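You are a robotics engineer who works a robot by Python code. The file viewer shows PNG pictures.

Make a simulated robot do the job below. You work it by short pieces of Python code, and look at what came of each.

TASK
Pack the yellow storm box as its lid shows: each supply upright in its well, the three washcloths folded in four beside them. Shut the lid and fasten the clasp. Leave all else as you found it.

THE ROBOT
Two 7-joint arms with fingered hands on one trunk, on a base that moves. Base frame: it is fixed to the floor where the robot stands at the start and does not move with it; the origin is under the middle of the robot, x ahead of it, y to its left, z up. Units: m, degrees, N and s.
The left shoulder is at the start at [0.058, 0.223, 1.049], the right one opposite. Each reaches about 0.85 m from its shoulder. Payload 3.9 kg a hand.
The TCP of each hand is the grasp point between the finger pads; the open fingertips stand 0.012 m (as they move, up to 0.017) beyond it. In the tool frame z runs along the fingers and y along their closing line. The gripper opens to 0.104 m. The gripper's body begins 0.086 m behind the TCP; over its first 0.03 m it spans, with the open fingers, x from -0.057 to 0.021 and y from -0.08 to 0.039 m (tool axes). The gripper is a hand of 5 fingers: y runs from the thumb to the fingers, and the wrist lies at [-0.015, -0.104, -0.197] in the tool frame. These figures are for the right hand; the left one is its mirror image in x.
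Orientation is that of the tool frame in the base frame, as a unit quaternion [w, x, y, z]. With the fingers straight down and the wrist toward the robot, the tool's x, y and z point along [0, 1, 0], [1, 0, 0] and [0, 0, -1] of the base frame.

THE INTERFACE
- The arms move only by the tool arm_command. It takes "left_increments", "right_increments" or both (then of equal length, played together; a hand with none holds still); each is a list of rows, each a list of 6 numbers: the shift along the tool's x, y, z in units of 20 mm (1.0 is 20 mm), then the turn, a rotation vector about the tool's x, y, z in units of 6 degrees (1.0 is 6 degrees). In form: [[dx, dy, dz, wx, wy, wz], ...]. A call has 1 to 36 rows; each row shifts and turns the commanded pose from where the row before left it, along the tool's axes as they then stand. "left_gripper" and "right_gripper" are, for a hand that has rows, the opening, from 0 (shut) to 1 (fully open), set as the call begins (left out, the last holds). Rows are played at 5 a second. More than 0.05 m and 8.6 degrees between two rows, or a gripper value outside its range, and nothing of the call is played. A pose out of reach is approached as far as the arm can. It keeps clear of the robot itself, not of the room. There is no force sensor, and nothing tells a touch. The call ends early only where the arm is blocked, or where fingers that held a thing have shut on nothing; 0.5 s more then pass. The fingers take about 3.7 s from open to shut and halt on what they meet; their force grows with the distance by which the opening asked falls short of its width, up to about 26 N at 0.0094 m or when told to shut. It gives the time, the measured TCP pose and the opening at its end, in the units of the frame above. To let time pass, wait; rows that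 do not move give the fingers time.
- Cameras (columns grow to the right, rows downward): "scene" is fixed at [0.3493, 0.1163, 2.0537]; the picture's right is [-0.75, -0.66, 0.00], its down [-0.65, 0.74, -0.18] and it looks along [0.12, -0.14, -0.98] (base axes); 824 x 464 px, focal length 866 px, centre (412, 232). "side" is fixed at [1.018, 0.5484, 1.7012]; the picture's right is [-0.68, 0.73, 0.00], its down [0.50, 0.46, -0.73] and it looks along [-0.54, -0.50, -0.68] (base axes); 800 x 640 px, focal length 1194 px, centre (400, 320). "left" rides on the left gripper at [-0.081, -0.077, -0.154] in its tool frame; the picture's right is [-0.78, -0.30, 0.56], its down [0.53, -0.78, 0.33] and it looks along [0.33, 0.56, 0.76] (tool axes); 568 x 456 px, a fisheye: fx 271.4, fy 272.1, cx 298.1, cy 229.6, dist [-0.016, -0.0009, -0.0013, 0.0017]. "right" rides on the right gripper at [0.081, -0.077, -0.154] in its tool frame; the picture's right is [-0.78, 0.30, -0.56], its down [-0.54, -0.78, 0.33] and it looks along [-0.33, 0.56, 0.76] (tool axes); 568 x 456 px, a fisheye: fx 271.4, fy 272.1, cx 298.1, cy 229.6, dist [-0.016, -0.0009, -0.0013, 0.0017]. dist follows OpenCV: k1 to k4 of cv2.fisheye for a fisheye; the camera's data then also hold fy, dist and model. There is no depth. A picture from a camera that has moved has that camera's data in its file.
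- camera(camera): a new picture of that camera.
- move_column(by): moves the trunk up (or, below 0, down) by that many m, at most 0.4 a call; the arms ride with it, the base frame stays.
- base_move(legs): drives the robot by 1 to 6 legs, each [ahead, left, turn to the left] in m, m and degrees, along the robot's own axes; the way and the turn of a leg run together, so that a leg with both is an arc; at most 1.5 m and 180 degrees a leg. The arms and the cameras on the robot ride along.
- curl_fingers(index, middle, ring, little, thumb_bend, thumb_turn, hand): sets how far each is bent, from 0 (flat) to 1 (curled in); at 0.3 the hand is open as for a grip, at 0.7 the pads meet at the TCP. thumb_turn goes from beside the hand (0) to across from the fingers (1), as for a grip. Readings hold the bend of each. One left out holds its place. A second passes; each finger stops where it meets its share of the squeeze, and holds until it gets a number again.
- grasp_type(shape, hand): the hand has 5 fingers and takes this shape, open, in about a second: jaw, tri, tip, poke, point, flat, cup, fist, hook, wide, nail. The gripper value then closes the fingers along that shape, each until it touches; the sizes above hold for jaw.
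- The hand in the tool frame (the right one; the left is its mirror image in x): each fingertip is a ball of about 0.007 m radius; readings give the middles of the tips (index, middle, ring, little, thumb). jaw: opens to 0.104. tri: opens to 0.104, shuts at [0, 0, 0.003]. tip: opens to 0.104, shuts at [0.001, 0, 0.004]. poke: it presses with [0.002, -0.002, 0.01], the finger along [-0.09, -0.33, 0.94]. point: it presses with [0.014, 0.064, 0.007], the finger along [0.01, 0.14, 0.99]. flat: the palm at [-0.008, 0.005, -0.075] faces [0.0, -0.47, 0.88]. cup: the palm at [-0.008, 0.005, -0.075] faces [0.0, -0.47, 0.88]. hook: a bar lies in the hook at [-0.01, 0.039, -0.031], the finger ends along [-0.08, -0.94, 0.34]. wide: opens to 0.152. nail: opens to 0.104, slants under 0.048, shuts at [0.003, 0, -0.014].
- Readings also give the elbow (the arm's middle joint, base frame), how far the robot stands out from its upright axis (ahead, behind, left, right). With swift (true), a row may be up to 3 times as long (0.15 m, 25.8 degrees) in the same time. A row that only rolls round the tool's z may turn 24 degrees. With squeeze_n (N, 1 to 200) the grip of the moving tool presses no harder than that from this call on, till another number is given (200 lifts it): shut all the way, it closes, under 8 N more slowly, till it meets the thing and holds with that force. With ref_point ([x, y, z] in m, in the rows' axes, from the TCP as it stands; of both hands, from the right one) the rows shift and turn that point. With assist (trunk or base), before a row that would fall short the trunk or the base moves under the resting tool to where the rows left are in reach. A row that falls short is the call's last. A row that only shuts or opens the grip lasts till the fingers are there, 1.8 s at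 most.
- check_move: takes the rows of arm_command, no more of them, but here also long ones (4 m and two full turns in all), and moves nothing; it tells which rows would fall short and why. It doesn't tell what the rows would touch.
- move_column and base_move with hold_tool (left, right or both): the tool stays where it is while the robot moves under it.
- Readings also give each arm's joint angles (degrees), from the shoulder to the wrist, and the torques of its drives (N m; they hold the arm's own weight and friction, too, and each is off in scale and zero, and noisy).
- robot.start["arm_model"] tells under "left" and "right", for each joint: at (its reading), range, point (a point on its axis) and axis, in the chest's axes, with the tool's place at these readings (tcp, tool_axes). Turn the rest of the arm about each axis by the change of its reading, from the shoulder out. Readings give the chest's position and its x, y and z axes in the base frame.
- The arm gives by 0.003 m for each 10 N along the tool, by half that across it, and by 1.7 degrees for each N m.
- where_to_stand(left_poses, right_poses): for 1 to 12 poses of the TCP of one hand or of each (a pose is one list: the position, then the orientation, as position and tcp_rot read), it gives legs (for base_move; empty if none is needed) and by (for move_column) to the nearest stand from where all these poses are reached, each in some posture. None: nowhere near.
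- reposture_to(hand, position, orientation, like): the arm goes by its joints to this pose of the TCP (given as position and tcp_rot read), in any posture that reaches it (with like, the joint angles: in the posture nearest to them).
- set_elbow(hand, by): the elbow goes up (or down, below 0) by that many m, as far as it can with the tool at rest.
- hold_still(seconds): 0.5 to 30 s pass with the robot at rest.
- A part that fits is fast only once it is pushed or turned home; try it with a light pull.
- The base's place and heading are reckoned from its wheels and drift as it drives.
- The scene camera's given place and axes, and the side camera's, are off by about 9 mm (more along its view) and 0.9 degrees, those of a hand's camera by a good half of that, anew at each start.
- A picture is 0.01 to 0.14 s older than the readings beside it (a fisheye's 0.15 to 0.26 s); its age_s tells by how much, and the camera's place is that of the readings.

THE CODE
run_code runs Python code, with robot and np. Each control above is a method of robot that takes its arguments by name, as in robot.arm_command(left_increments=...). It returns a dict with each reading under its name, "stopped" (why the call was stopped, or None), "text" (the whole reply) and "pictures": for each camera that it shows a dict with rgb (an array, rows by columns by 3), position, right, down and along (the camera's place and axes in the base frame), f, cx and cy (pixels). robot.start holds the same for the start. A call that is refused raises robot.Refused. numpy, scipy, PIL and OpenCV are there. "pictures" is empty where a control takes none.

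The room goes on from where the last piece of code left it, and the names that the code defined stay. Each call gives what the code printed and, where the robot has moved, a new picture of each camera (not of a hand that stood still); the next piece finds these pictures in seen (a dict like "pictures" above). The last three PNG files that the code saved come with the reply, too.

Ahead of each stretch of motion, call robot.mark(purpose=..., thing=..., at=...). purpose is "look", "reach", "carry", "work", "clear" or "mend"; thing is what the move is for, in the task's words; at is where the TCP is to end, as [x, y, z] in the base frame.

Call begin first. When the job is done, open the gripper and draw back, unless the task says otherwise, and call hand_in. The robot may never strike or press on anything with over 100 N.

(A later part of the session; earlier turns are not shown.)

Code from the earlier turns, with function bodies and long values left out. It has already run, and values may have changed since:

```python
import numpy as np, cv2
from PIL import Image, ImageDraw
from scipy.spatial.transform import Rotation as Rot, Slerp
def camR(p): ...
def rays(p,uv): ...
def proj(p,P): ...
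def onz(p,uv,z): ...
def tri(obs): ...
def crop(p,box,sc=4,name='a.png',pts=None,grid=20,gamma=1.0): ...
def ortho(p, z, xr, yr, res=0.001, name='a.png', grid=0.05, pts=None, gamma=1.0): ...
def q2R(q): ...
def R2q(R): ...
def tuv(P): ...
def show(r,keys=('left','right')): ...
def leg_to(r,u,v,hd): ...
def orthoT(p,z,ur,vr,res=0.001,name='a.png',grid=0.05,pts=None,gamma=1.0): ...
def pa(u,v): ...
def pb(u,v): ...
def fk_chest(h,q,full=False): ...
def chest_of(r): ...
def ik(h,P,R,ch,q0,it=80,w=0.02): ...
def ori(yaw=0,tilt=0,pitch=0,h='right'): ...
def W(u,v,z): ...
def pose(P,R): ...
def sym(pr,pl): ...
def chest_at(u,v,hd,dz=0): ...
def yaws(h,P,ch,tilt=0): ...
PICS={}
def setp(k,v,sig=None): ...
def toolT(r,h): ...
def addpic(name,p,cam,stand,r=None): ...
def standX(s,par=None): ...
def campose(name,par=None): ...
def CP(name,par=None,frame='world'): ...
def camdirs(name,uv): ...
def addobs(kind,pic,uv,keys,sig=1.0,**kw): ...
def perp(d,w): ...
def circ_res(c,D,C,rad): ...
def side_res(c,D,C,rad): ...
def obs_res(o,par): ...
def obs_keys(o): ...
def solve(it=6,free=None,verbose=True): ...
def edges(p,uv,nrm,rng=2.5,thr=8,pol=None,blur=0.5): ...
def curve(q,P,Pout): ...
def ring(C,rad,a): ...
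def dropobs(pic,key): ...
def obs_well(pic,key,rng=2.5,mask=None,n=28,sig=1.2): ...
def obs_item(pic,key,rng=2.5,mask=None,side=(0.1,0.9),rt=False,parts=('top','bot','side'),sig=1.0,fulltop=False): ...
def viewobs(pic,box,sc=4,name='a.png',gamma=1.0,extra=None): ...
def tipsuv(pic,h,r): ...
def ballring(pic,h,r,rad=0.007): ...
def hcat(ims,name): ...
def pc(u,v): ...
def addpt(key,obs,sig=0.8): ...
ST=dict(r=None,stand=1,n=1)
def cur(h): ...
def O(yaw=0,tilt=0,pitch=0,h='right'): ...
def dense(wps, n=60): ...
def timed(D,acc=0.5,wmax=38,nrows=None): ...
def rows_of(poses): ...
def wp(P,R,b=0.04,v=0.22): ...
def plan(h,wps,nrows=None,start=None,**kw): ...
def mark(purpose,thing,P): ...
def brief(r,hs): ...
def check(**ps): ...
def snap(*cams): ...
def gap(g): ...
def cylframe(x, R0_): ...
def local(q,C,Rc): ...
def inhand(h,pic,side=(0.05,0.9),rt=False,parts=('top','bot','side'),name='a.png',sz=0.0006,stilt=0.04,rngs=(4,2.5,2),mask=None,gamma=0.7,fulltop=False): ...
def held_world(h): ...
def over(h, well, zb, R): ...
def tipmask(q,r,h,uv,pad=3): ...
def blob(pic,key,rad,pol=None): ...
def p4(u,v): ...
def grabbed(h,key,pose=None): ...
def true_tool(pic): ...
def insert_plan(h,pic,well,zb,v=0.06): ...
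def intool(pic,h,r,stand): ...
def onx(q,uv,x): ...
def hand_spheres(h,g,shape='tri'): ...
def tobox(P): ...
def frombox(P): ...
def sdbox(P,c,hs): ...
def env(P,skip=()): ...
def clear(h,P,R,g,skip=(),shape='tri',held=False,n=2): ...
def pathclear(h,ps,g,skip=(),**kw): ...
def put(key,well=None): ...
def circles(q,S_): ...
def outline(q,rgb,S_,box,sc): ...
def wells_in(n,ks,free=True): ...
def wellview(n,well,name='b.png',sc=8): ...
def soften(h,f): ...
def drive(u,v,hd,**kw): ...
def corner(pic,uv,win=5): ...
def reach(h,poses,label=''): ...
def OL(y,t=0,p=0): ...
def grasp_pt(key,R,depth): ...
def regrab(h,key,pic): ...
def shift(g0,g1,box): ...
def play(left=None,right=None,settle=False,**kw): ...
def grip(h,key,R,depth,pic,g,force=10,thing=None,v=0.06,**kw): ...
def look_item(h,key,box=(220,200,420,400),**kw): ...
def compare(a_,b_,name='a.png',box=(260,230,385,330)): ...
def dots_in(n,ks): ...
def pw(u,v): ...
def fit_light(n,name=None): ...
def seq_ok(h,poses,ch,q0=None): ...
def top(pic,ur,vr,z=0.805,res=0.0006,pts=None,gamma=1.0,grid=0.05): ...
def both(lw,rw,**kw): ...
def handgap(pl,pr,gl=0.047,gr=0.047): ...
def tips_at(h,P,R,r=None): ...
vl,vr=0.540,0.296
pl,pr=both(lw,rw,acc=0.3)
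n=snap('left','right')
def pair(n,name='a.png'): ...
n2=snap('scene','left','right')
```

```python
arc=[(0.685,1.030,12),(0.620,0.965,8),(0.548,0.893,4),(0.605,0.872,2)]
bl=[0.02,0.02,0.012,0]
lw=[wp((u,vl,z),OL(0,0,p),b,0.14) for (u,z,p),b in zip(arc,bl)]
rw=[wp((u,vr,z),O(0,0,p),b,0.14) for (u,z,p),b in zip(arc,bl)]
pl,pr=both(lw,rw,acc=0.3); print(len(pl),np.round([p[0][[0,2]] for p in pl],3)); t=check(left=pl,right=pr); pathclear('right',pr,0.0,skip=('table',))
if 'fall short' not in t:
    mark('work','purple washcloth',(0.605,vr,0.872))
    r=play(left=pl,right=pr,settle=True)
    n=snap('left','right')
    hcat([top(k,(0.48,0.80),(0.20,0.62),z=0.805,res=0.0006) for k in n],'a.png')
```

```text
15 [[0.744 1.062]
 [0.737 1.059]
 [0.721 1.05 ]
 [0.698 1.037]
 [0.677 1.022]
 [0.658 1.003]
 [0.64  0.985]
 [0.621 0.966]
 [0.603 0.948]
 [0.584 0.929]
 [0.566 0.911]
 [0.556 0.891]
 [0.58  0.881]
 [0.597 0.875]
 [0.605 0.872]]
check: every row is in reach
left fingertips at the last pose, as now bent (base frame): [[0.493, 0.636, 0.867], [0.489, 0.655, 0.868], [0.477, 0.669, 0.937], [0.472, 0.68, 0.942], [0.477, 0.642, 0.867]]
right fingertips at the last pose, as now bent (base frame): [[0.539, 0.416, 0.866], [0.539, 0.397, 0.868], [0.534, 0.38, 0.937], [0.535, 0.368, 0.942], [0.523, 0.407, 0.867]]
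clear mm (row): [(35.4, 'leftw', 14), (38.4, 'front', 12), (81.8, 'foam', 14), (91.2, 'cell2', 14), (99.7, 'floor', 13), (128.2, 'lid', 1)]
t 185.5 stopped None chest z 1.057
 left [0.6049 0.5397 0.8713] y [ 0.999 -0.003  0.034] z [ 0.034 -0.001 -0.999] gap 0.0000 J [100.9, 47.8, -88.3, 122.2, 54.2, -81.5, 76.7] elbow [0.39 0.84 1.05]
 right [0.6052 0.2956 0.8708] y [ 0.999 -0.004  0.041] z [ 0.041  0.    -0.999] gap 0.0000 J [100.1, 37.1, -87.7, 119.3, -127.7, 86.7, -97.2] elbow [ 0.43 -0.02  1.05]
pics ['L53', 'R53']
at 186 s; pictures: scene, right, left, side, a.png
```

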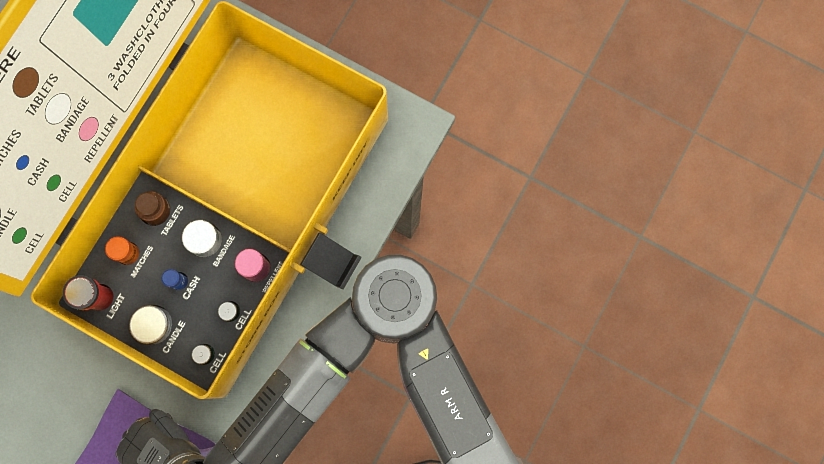

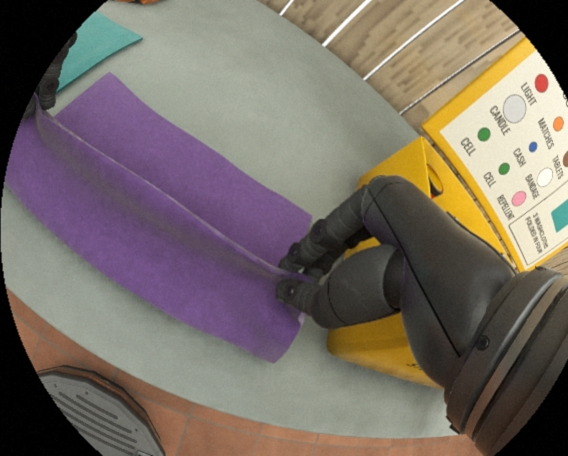

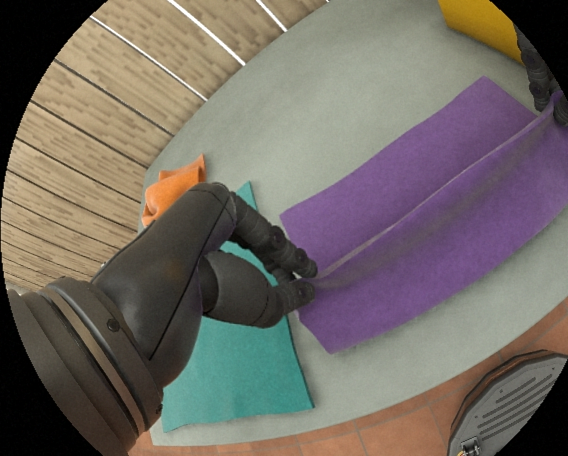

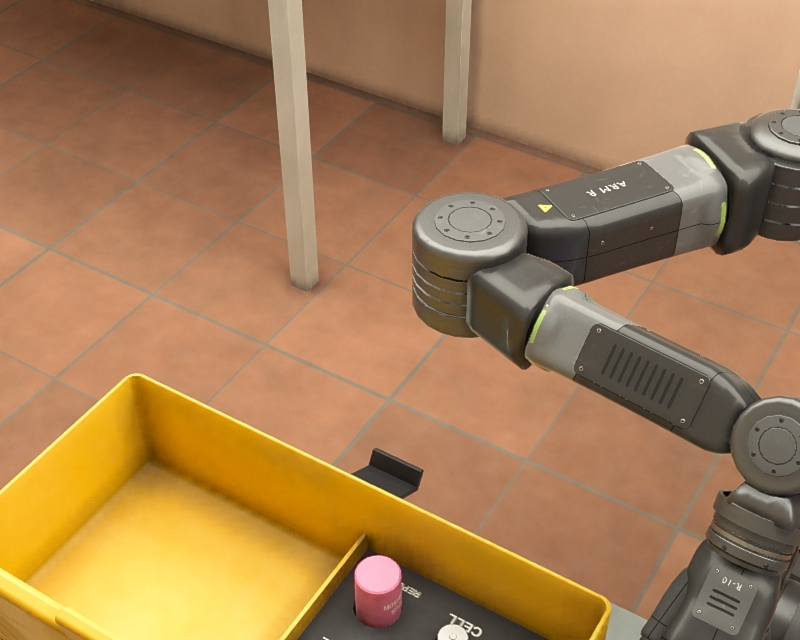

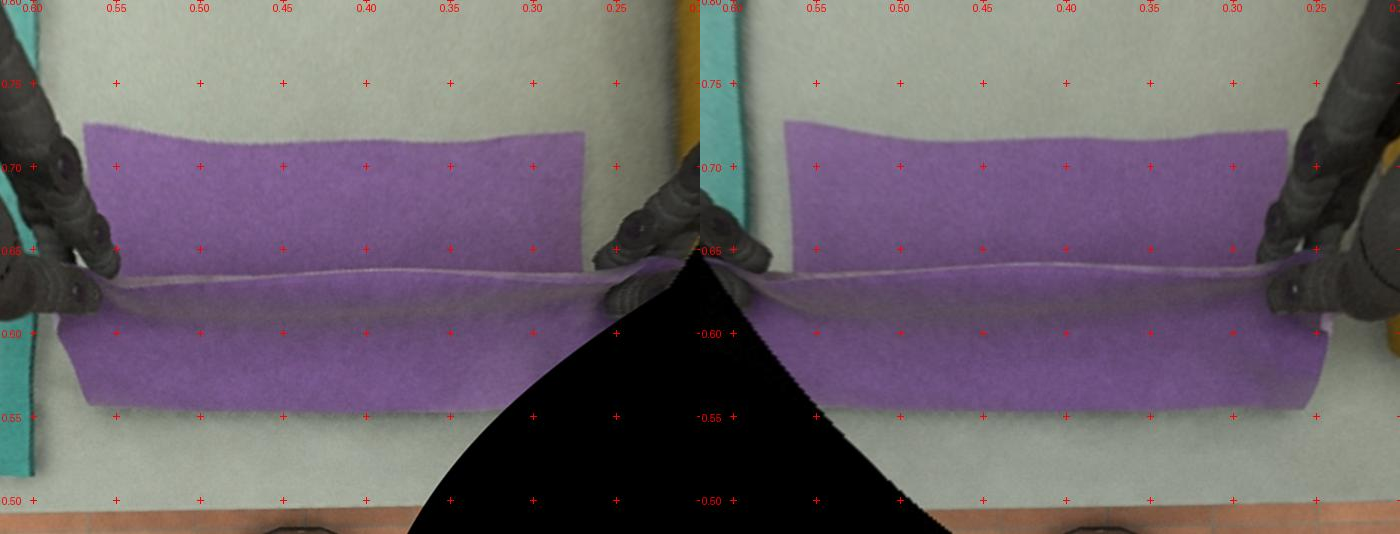

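```python
arc=[(0.652,0.856,0),(0.656,0.8225,0)]
lw=[wp((u,vl+0.0005,z),OL(0,0,p),0.012,0.10) for (u,z,p) in arc]
rw=[wp((u,vr+0.0005,z),O(0,0,p),0.012,0.10) for (u,z,p) in arc]
pl,pr=both(lw,rw,acc=0.3); print(len(pl))
mark('work','purple washcloth',(0.656,vr,0.8225))
r=play(left=pl,right=pr,settle=True)
n=snap('left','right')
hcat([top(k,(0.52,0.80),(0.20,0.62),z=0.809,res=0.0006) for k in n],'a.png')
```

```text
7
t 187.5 stopped None chest z 1.057
 left [0.6558 0.5403 0.8239] y [ 1.    -0.001 -0.   ] z [-0.    -0.003 -1.   ] gap 0.0000 J [95.2, 43.6, -89.5, 109.3, 51.2, -74.3, 71.2] elbow [0.4  0.82 1.03]
 right [0.6572 0.2977 0.8251] y [1.    0.005 0.002] z [ 0.002  0.004 -1.   ] gap 0.0000 J [95.6, 33.8, -89.9, 105.9, -129.8, 78.1, -103.8] elbow [ 0.44 -0.    1.03]
pics ['L54', 'R54']
at 188 s; pictures: scene, right, left, side, a.png
```

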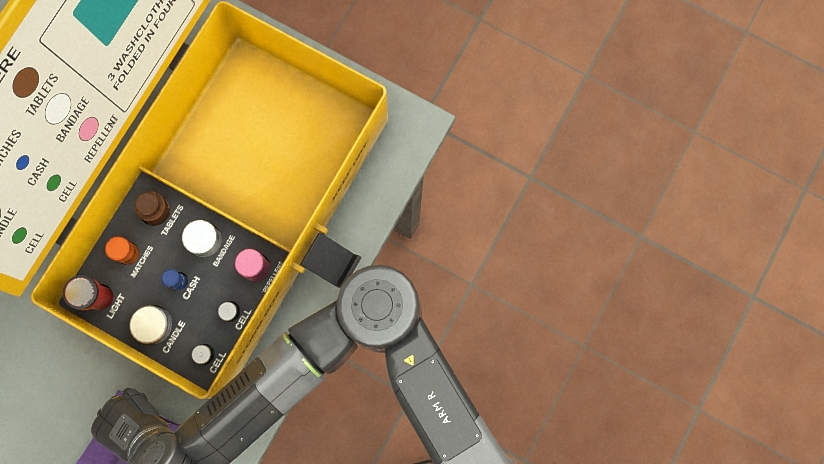

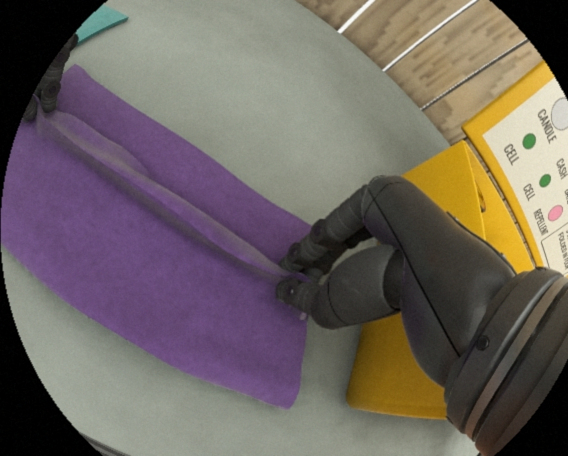

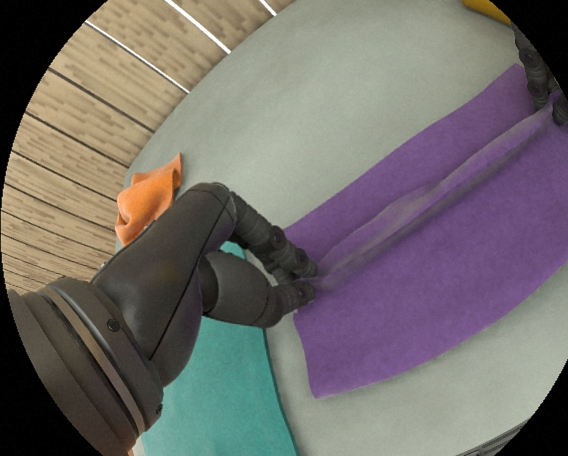

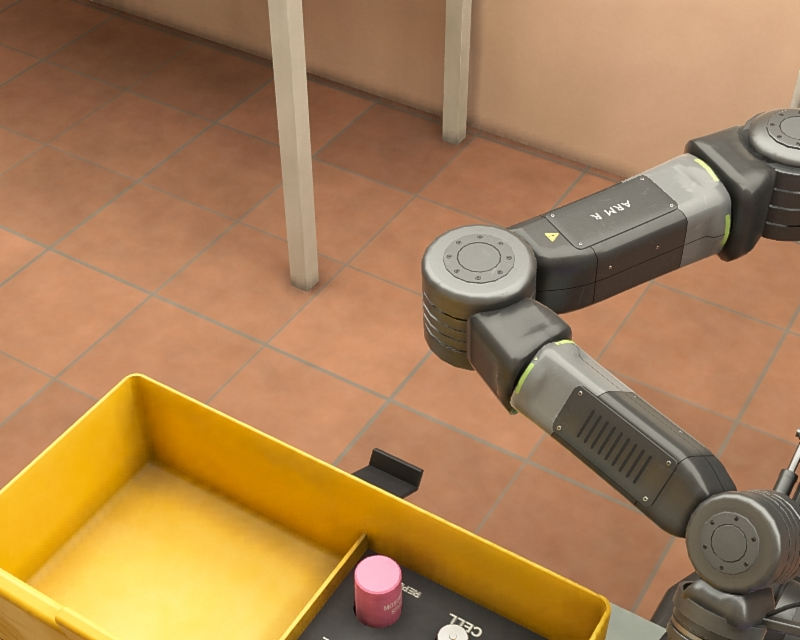

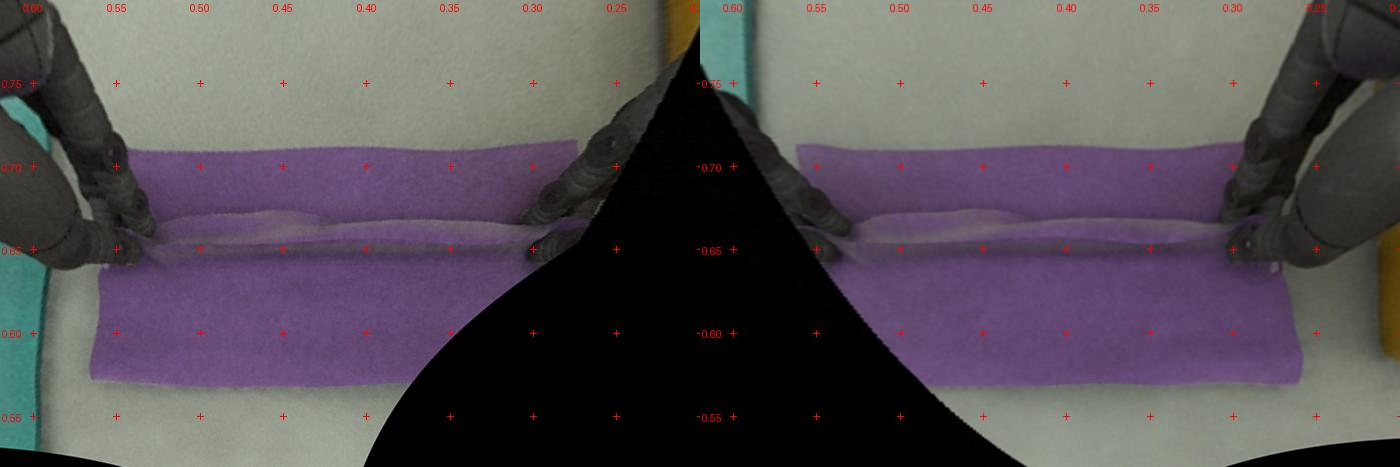

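```python
crop(PICS['L54']['p'],(280,80,568,330),3.5,'a.png',gamma=0.8,grid=50)
crop(PICS['R54']['p'],(20,80,330,340),3.3,'b.png',gamma=0.8,grid=50)
print(ST['r']['left_fingertips'],ST['r']['right_fingertips'])
```

```text
[[-0.0095, 0.0029, 0.0041], [0.0098, 0.0018, 0.0029], [0.025, -0.0045, -0.0651], [0.0361, -0.005, -0.0715], [-0.0012, -0.0121, 0.0047]] [[0.0092, 0.0043, 0.0054], [-0.0089, 0.0004, 0.0032], [-0.0246, -0.0031, -0.0661], [-0.037, -0.0052, -0.0709], [0.0044, -0.0121, 0.0043]]
at 188 s; pictures: a.png, b.png
```

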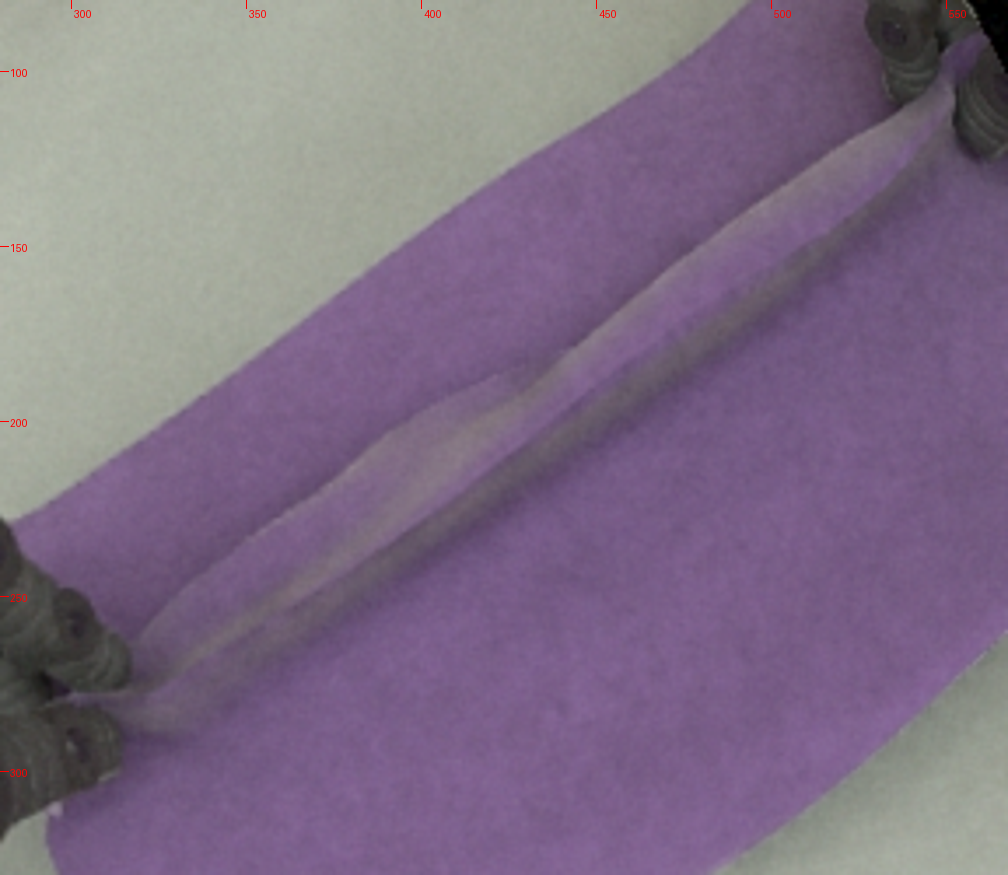

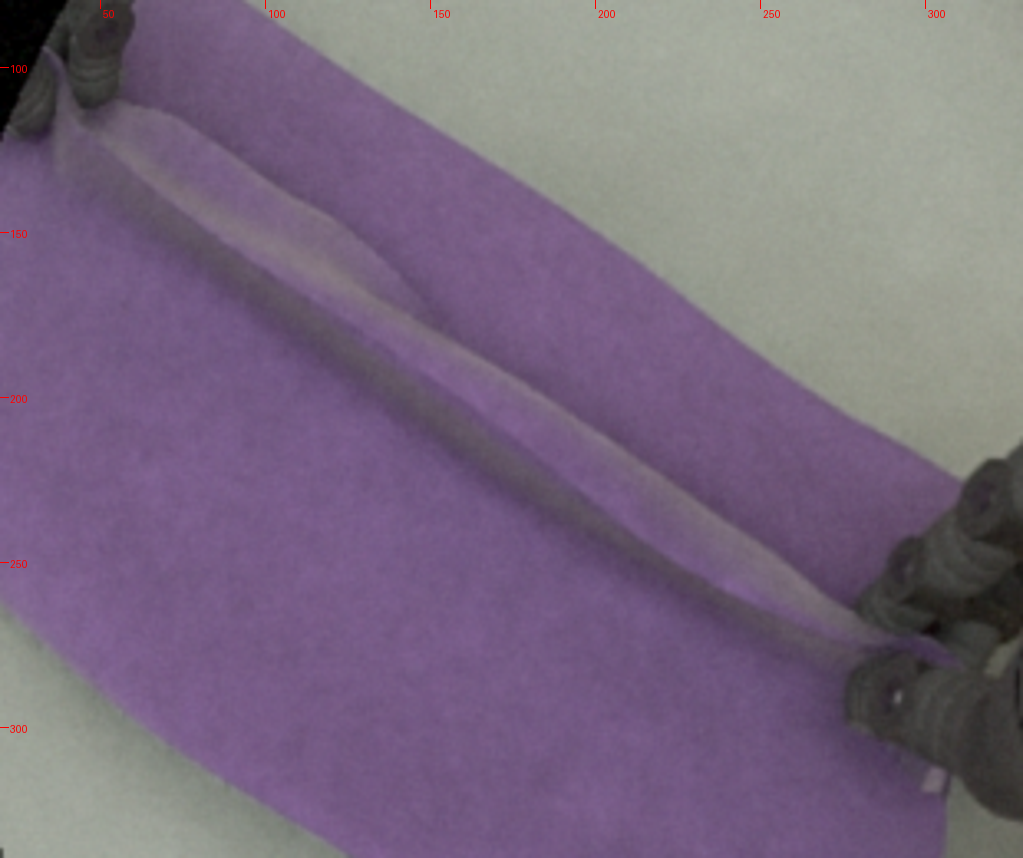

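```python
vl,vr=0.5408,0.2962
arc=[(0.666,0.856,25),(0.645,0.8265,25)]
lw=[wp((u,vl,z),OL(0,0,p),0.006,0.10) for (u,z,p) in arc]
rw=[wp((u,vr,z),O(0,0,p),0.006,0.10) for (u,z,p) in arc]
pl,pr=both(lw,rw,acc=0.3,wmax=55); print(len(pl),np.round([p[0][[0,2]] for p in pl],3)); t=check(left=pl,right=pr); pathclear('right',pr,0.0,skip=())
if 'fall short' not in t:
    mark('mend','purple washcloth',(0.645,vr,0.8265))
    r=play(left=pl,right=pr,settle=True)
    n=snap('left','right')
    hcat([top(k,(0.52,0.80),(0.20,0.62),z=0.809,res=0.0006) for k in n],'a.png'); pair(n,'c.png')
```

```text
7 [[0.656 0.824]
 [0.657 0.829]
 [0.661 0.839]
 [0.665 0.851]
 [0.658 0.844]
 [0.649 0.832]
 [0.645 0.826]]
check: every row is in reach
left fingertips at the last pose, as now bent (base frame): [[0.533, 0.646, 0.823], [0.528, 0.664, 0.823], [0.491, 0.673, 0.883], [0.485, 0.684, 0.887], [0.519, 0.652, 0.817]]
right fingertips at the last pose, as now bent (base frame): [[0.577, 0.423, 0.821], [0.577, 0.405, 0.822], [0.547, 0.382, 0.882], [0.547, 0.37, 0.887], [0.564, 0.415, 0.816]]
clear mm (row): [(11.5, 'table', 6), (30.7, 'leftw', 5), (31.2, 'front', 5), (49.6, 'foam', 1)]
Traceback (most recent call last):
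  File "code93", line 8, in <module>
    r=play(left=pl,right=pr,settle=True)
  File "code44", line 6, in play
    r=_play(left,right,**kw)
Refused: row 3 steps farther than a row can; nothing moved
at 188 s; pictures: scene, side
```

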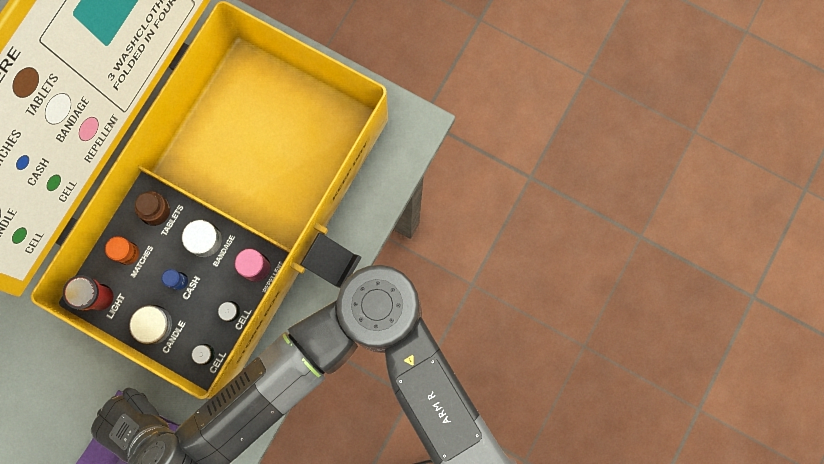

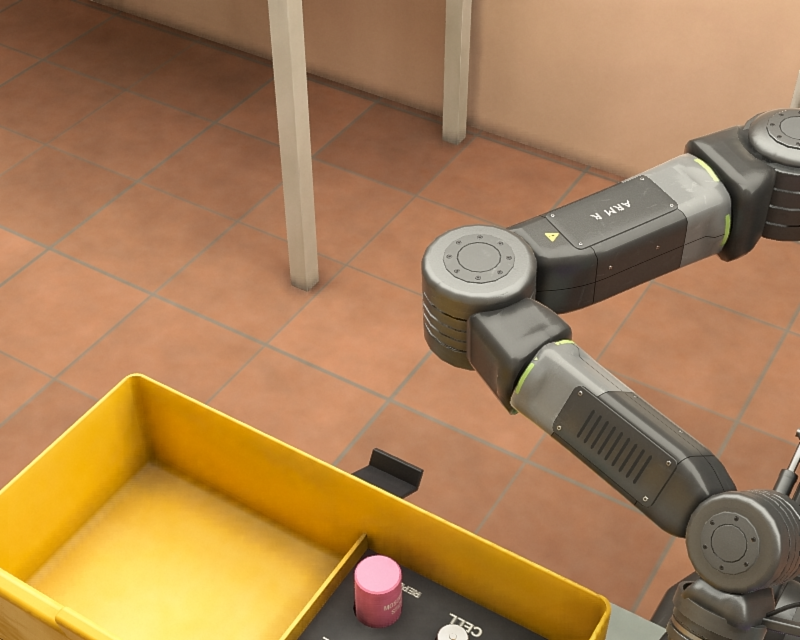

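```python
arc=[(0.666,0.858,25),(0.645,0.828,25)]
lw=[wp((u,vl,z),OL(0,0,p),0.006,0.10) for (u,z,p) in arc]
rw=[wp((u,vr,z),O(0,0,p),0.006,0.10) for (u,z,p) in arc]
pl,pr=both(lw,rw,acc=0.3)
mark('mend','purple washcloth',(0.645,vr,0.828))
r=play(left=pl,right=pr,settle=True)
n=snap('left','right')
hcat([top(k,(0.52,0.80),(0.20,0.62),z=0.809,res=0.0006) for k in n],'a.png'); pair(n,'c.png')
```

```text
t 189.9 stopped None chest z 1.057
 left [0.6453 0.5406 0.8275] y [0.906 0.002 0.424] z [ 0.424  0.001 -0.906] gap 0.0000 J [88.6, 48.6, -95.4, 125.3, 12.8, -76.2, 90.6] elbow [0.38 0.84 1.  ]
 right [0.6443 0.2958 0.8266] y [0.907 0.005 0.422] z [ 0.422 -0.001 -0.907] gap 0.0000 J [95.9, 36.6, -103.5, 122.2, -164.2, 81.9, -81.2] elbow [ 0.43 -0.01  1.02]
pics ['L55', 'R55']
at 190 s; pictures: scene, right, left, side, a.png, c.png
```

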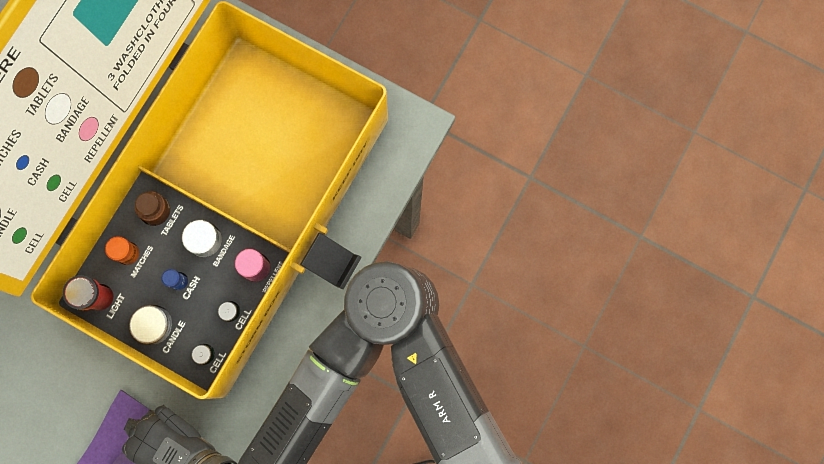

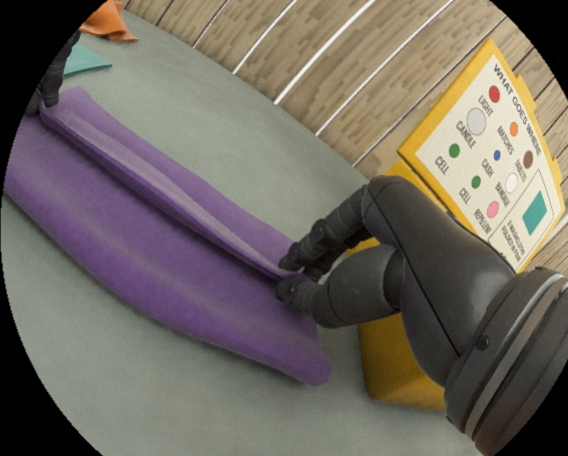

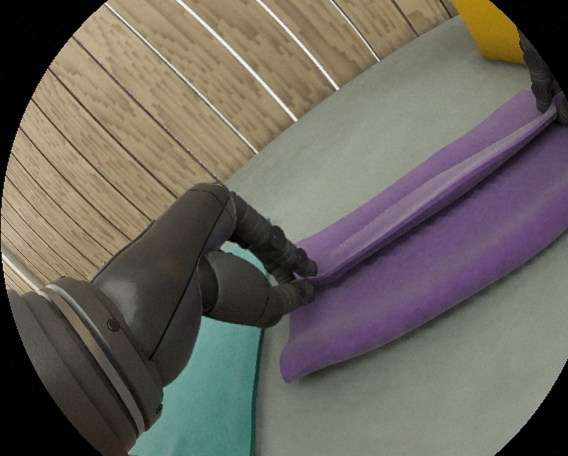

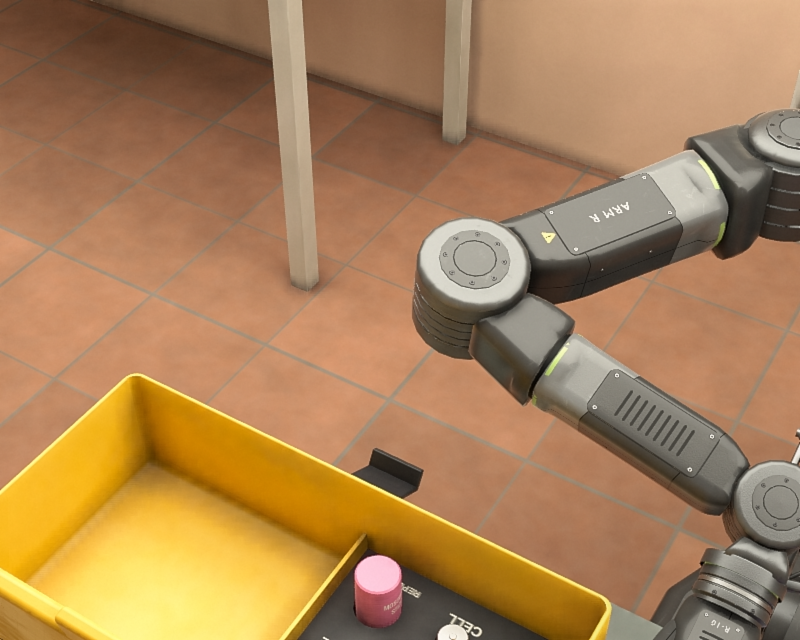

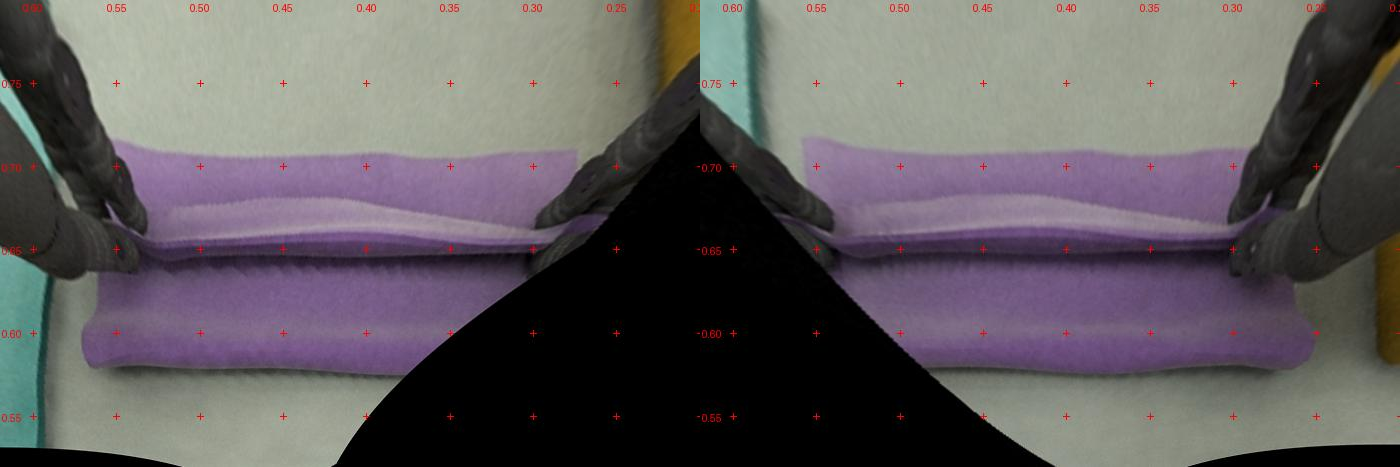

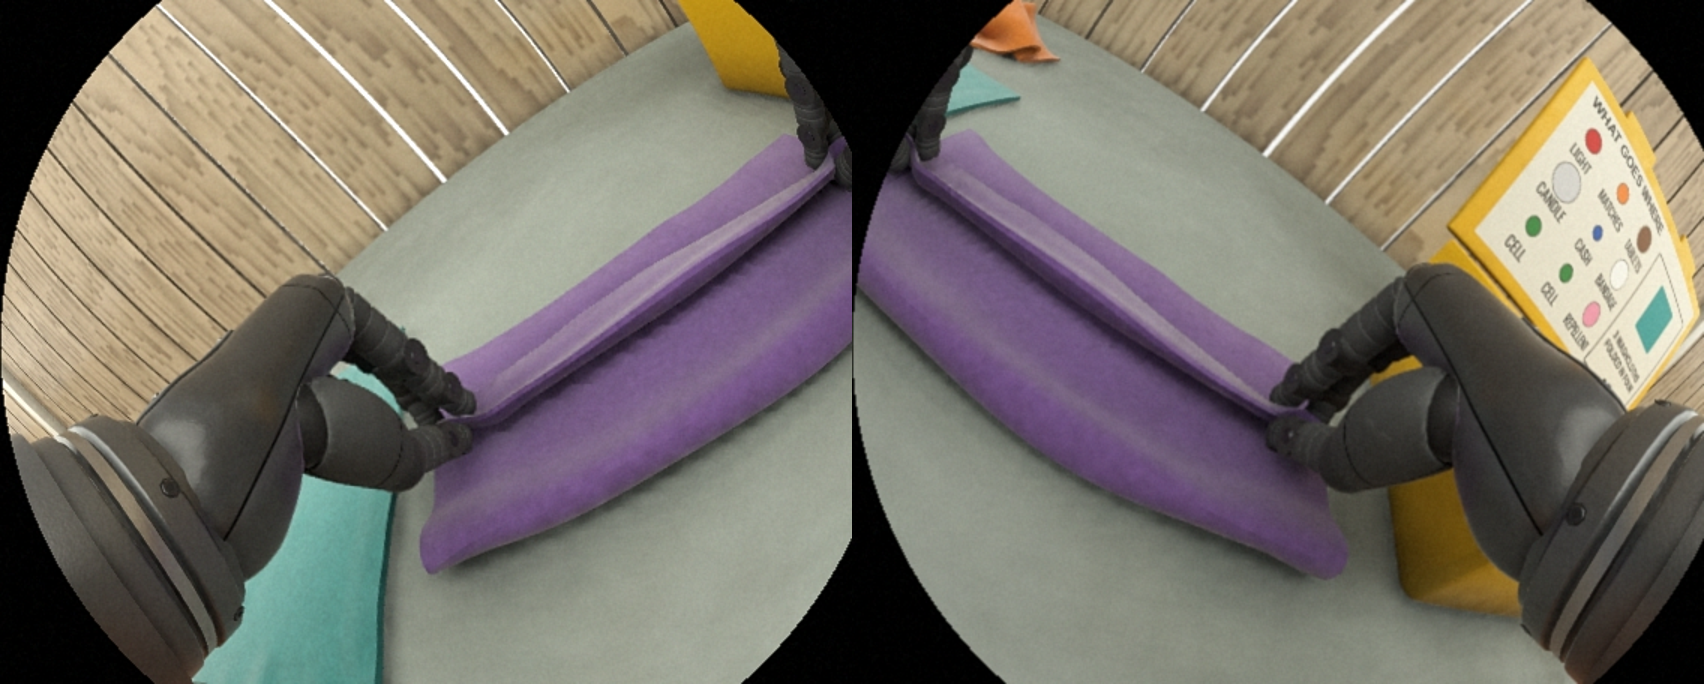

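```python
arc=[(0.655,0.8245,3),(0.657,0.8188,3)]
lw=[wp((u,vl,z),OL(0,0,p),0.003,0.10) for (u,z,p) in arc]
rw=[wp((u,vr,z),O(0,0,p),0.003,0.10) for (u,z,p) in arc]
pl,pr=both(lw,rw,acc=0.3)
mark('work','purple washcloth',(0.676,vr,0.818))
r=play(left=pl,right=pr)
def lin(h,P1,R1,n,start=None):
    P0,R0_=start or cur(h); s=Slerp([0,1],Rot.from_matrix([R0_,R1]))
    return [(P0+(np.array(P1)-P0)*f,s(f).as_matrix()) for f in np.linspace(0,1,n+1)]
pl=lin('left',(0.676,vl,0.8182),OL(0,0,3),9,start=pl[-1]); pr=lin('right',(0.676,vr,0.8182),O(0,0,3),9,start=pr[-1])
r=play(left=pl,right=pr,left_gripper=gap(0.047),right_gripper=gap(0.047),settle=True)
n=snap('left','right')
hcat([top(k,(0.52,0.80),(0.20,0.62),z=0.809,res=0.0006) for k in n],'a.png')
```

```text
t 191.7 stopped None chest z 1.057
 left [0.6564 0.5403 0.822 ] y [ 0.999 -0.001  0.054] z [ 0.054  0.    -0.999] gap 0.0000 J [94.8, 44.2, -90.6, 111.2, 46.9, -73.5, 73.7] elbow [0.4  0.83 1.03]
 right [0.6562 0.2961 0.8209] y [ 0.999 -0.005  0.054] z [ 0.054  0.    -0.999] gap 0.0000 J [100.4, 34.2, -97.7, 108.1, -131.9, 74.3, -97.4] elbow [ 0.44 -0.    1.05]
t 194.0 stopped None chest z 1.058
 left [0.6759 0.5419 0.8182] y [ 0.999 -0.001  0.054] z [ 0.054  0.    -0.999] gap 0.0244 J [95.1, 42.8, -91.4, 106.7, 47.5, -71.1, 71.8] elbow [0.41 0.82 1.03]
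 right [0.676  0.2956 0.8183] y [ 0.999 -0.004  0.047] z [ 0.047  0.002 -0.999] gap 0.0479 J [100.0, 32.9, -97.5, 103.5, -130.9, 72.1, -100.3] elbow [0.44 0.   1.05]
pics ['L56', 'R56']
at 195 s; pictures: scene, right, left, side, a.png
```

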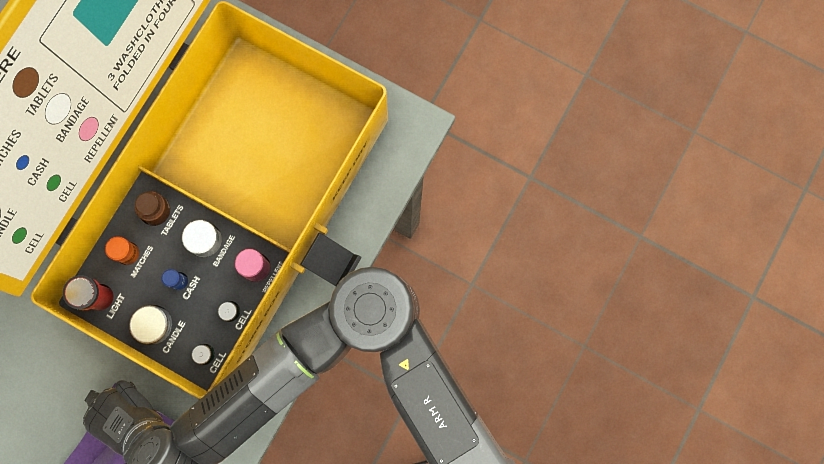

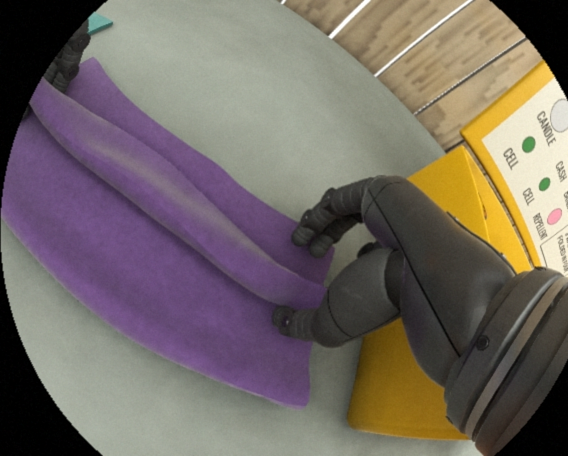

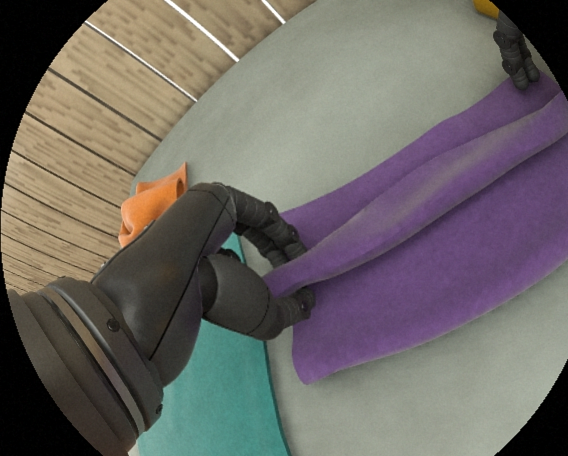

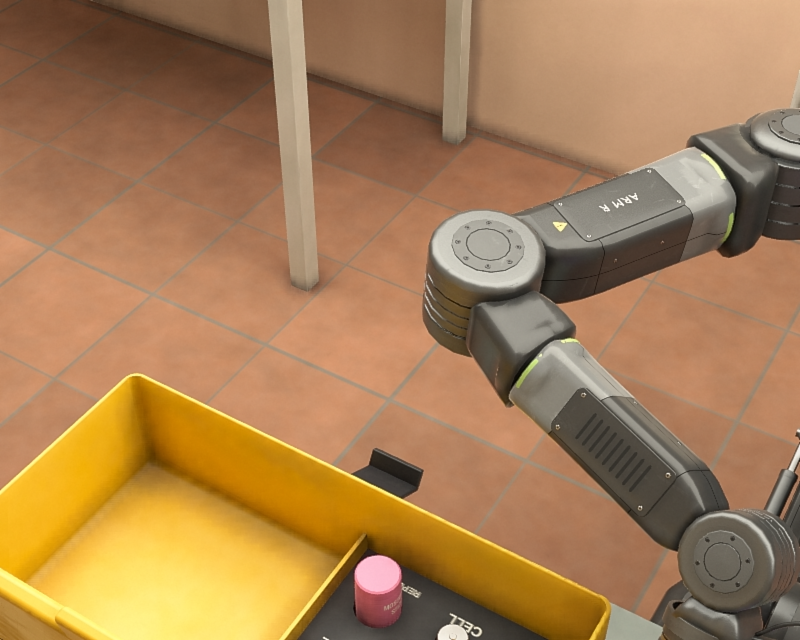

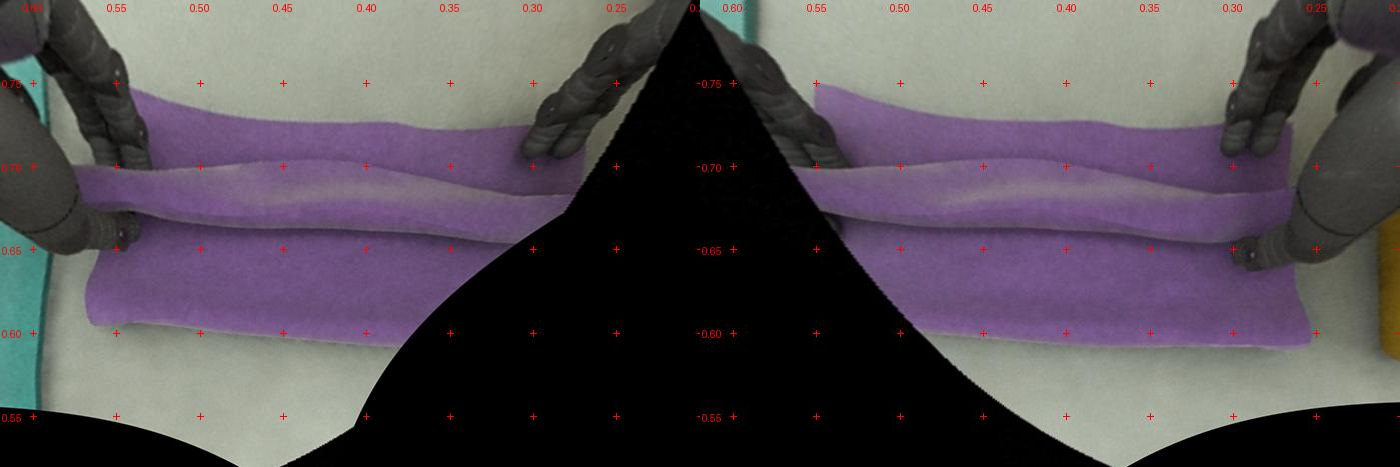

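```python
print(ST['r']['left_fingertips'],ST['r']['right_fingertips'],ST['r']['left_finger_gap'],ST['r']['left_bend'],ST['r']['left_joint torques'],ST['r']['right_joint torques'])
crop(PICS['L56']['p'],(240,30,568,390),2.8,'a.png',gamma=0.8,grid=50)
crop(PICS['R56']['p'],(0,30,360,410),2.7,'b.png',gamma=0.8,grid=50)
```

```text
[[-0.0082, 0.019, 0.0045], [0.0093, 0.0182, 0.004], [0.0251, -0.0069, -0.0586], [0.0353, -0.0082, -0.0655], [-0.0007, -0.0165, 0.0021]] [[0.0094, 0.0312, 0.0044], [-0.0091, 0.0309, 0.0036], [-0.0251, -0.0065, -0.0555], [-0.0367, -0.0094, -0.0621], [-0.0001, -0.0295, 0.0029]] 0.023 [0.61, 0.62, 0.97, 0.98, 0.62, 1.0] [15.63, -0.27, 8.29, -1.93, -0.45, 0.19, 0.01] [14.16, 0.44, 5.72, 0.32, -0.58, -0.34, 0.04]
at 195 s; pictures: a.png, b.png
```

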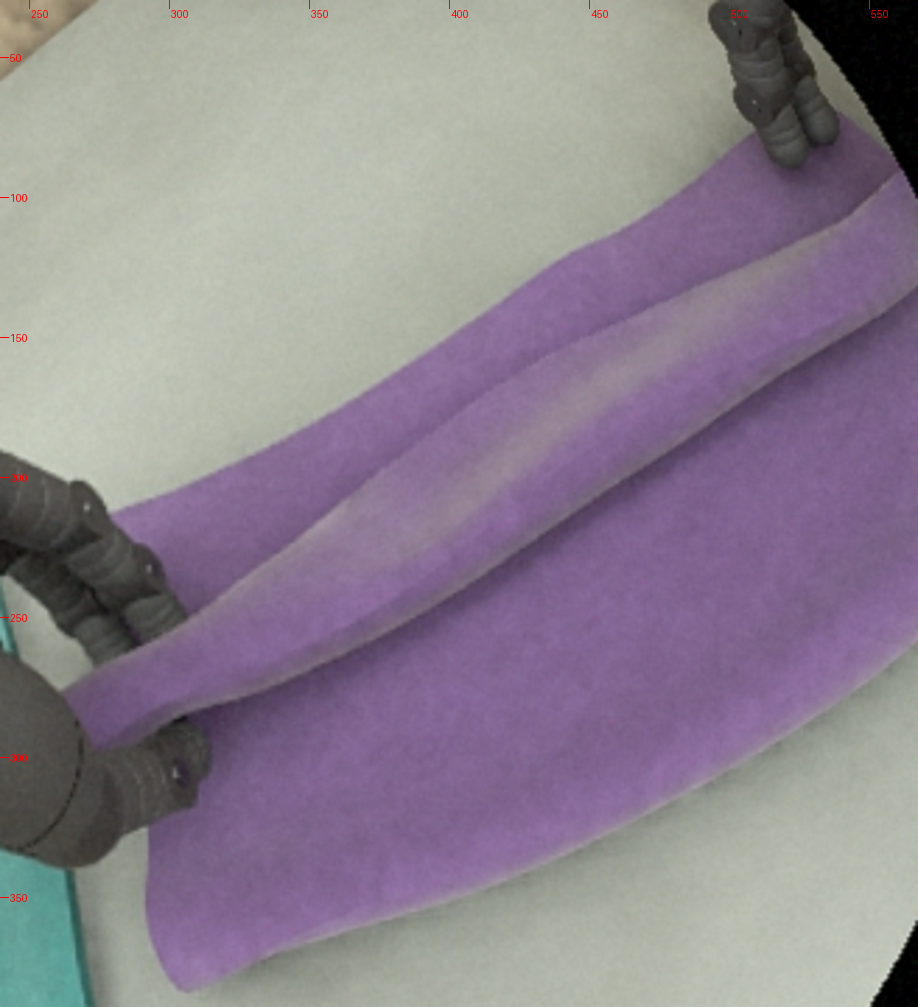

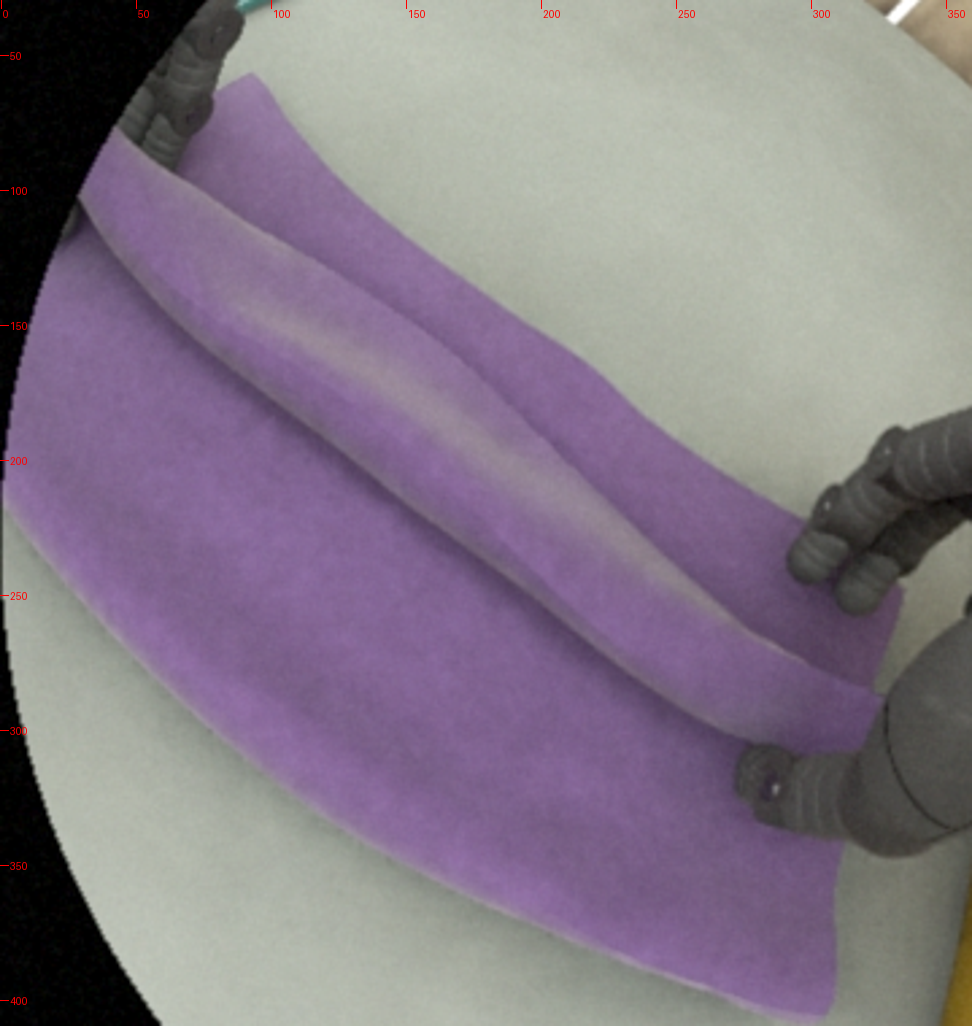

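```python
lw=[wp((0.676,0.541,0.862),OL(0,0,5),0.02,0.12),wp((0.617,0.536,0.858),OL(0,0,8),0,0.12)]
rw=[wp((0.676,0.296,0.862),O(0,0,5),0.02,0.12),wp((0.603,0.295,0.858),O(0,0,8),0,0.12)]
pl,pr=both(lw,rw); print(len(pl))
mark('mend','purple washcloth',(0.603,0.295,0.858))
r=play(left=pl,right=pr,left_gripper=gap(0.032),right_gripper=gap(0.032),settle=True)
n=snap('left','right')
hcat([top(k,(0.52,0.80),(0.20,0.62),z=0.809,res=0.0006) for k in n],'a.png'); pair(n,'c.png')
```

```text
7
t 196.3 stopped None chest z 1.059
 left [0.6172 0.5359 0.8574] y [0.99  0.001 0.138] z [ 0.138  0.002 -0.99 ] gap 0.0305 J [97.4, 47.4, -90.0, 123.5, 43.5, -79.9, 80.4] elbow [0.39 0.84 1.04]
 right [0.6028 0.2952 0.8563] y [ 0.99  -0.003  0.143] z [ 0.143 -0.004 -0.99 ] gap 0.0314 J [103.1, 37.4, -96.7, 123.5, -135.8, 83.6, -89.1] elbow [ 0.43 -0.02  1.06]
pics ['L57', 'R57']
at 197 s; pictures: scene, right, left, side, a.png, c.png
```

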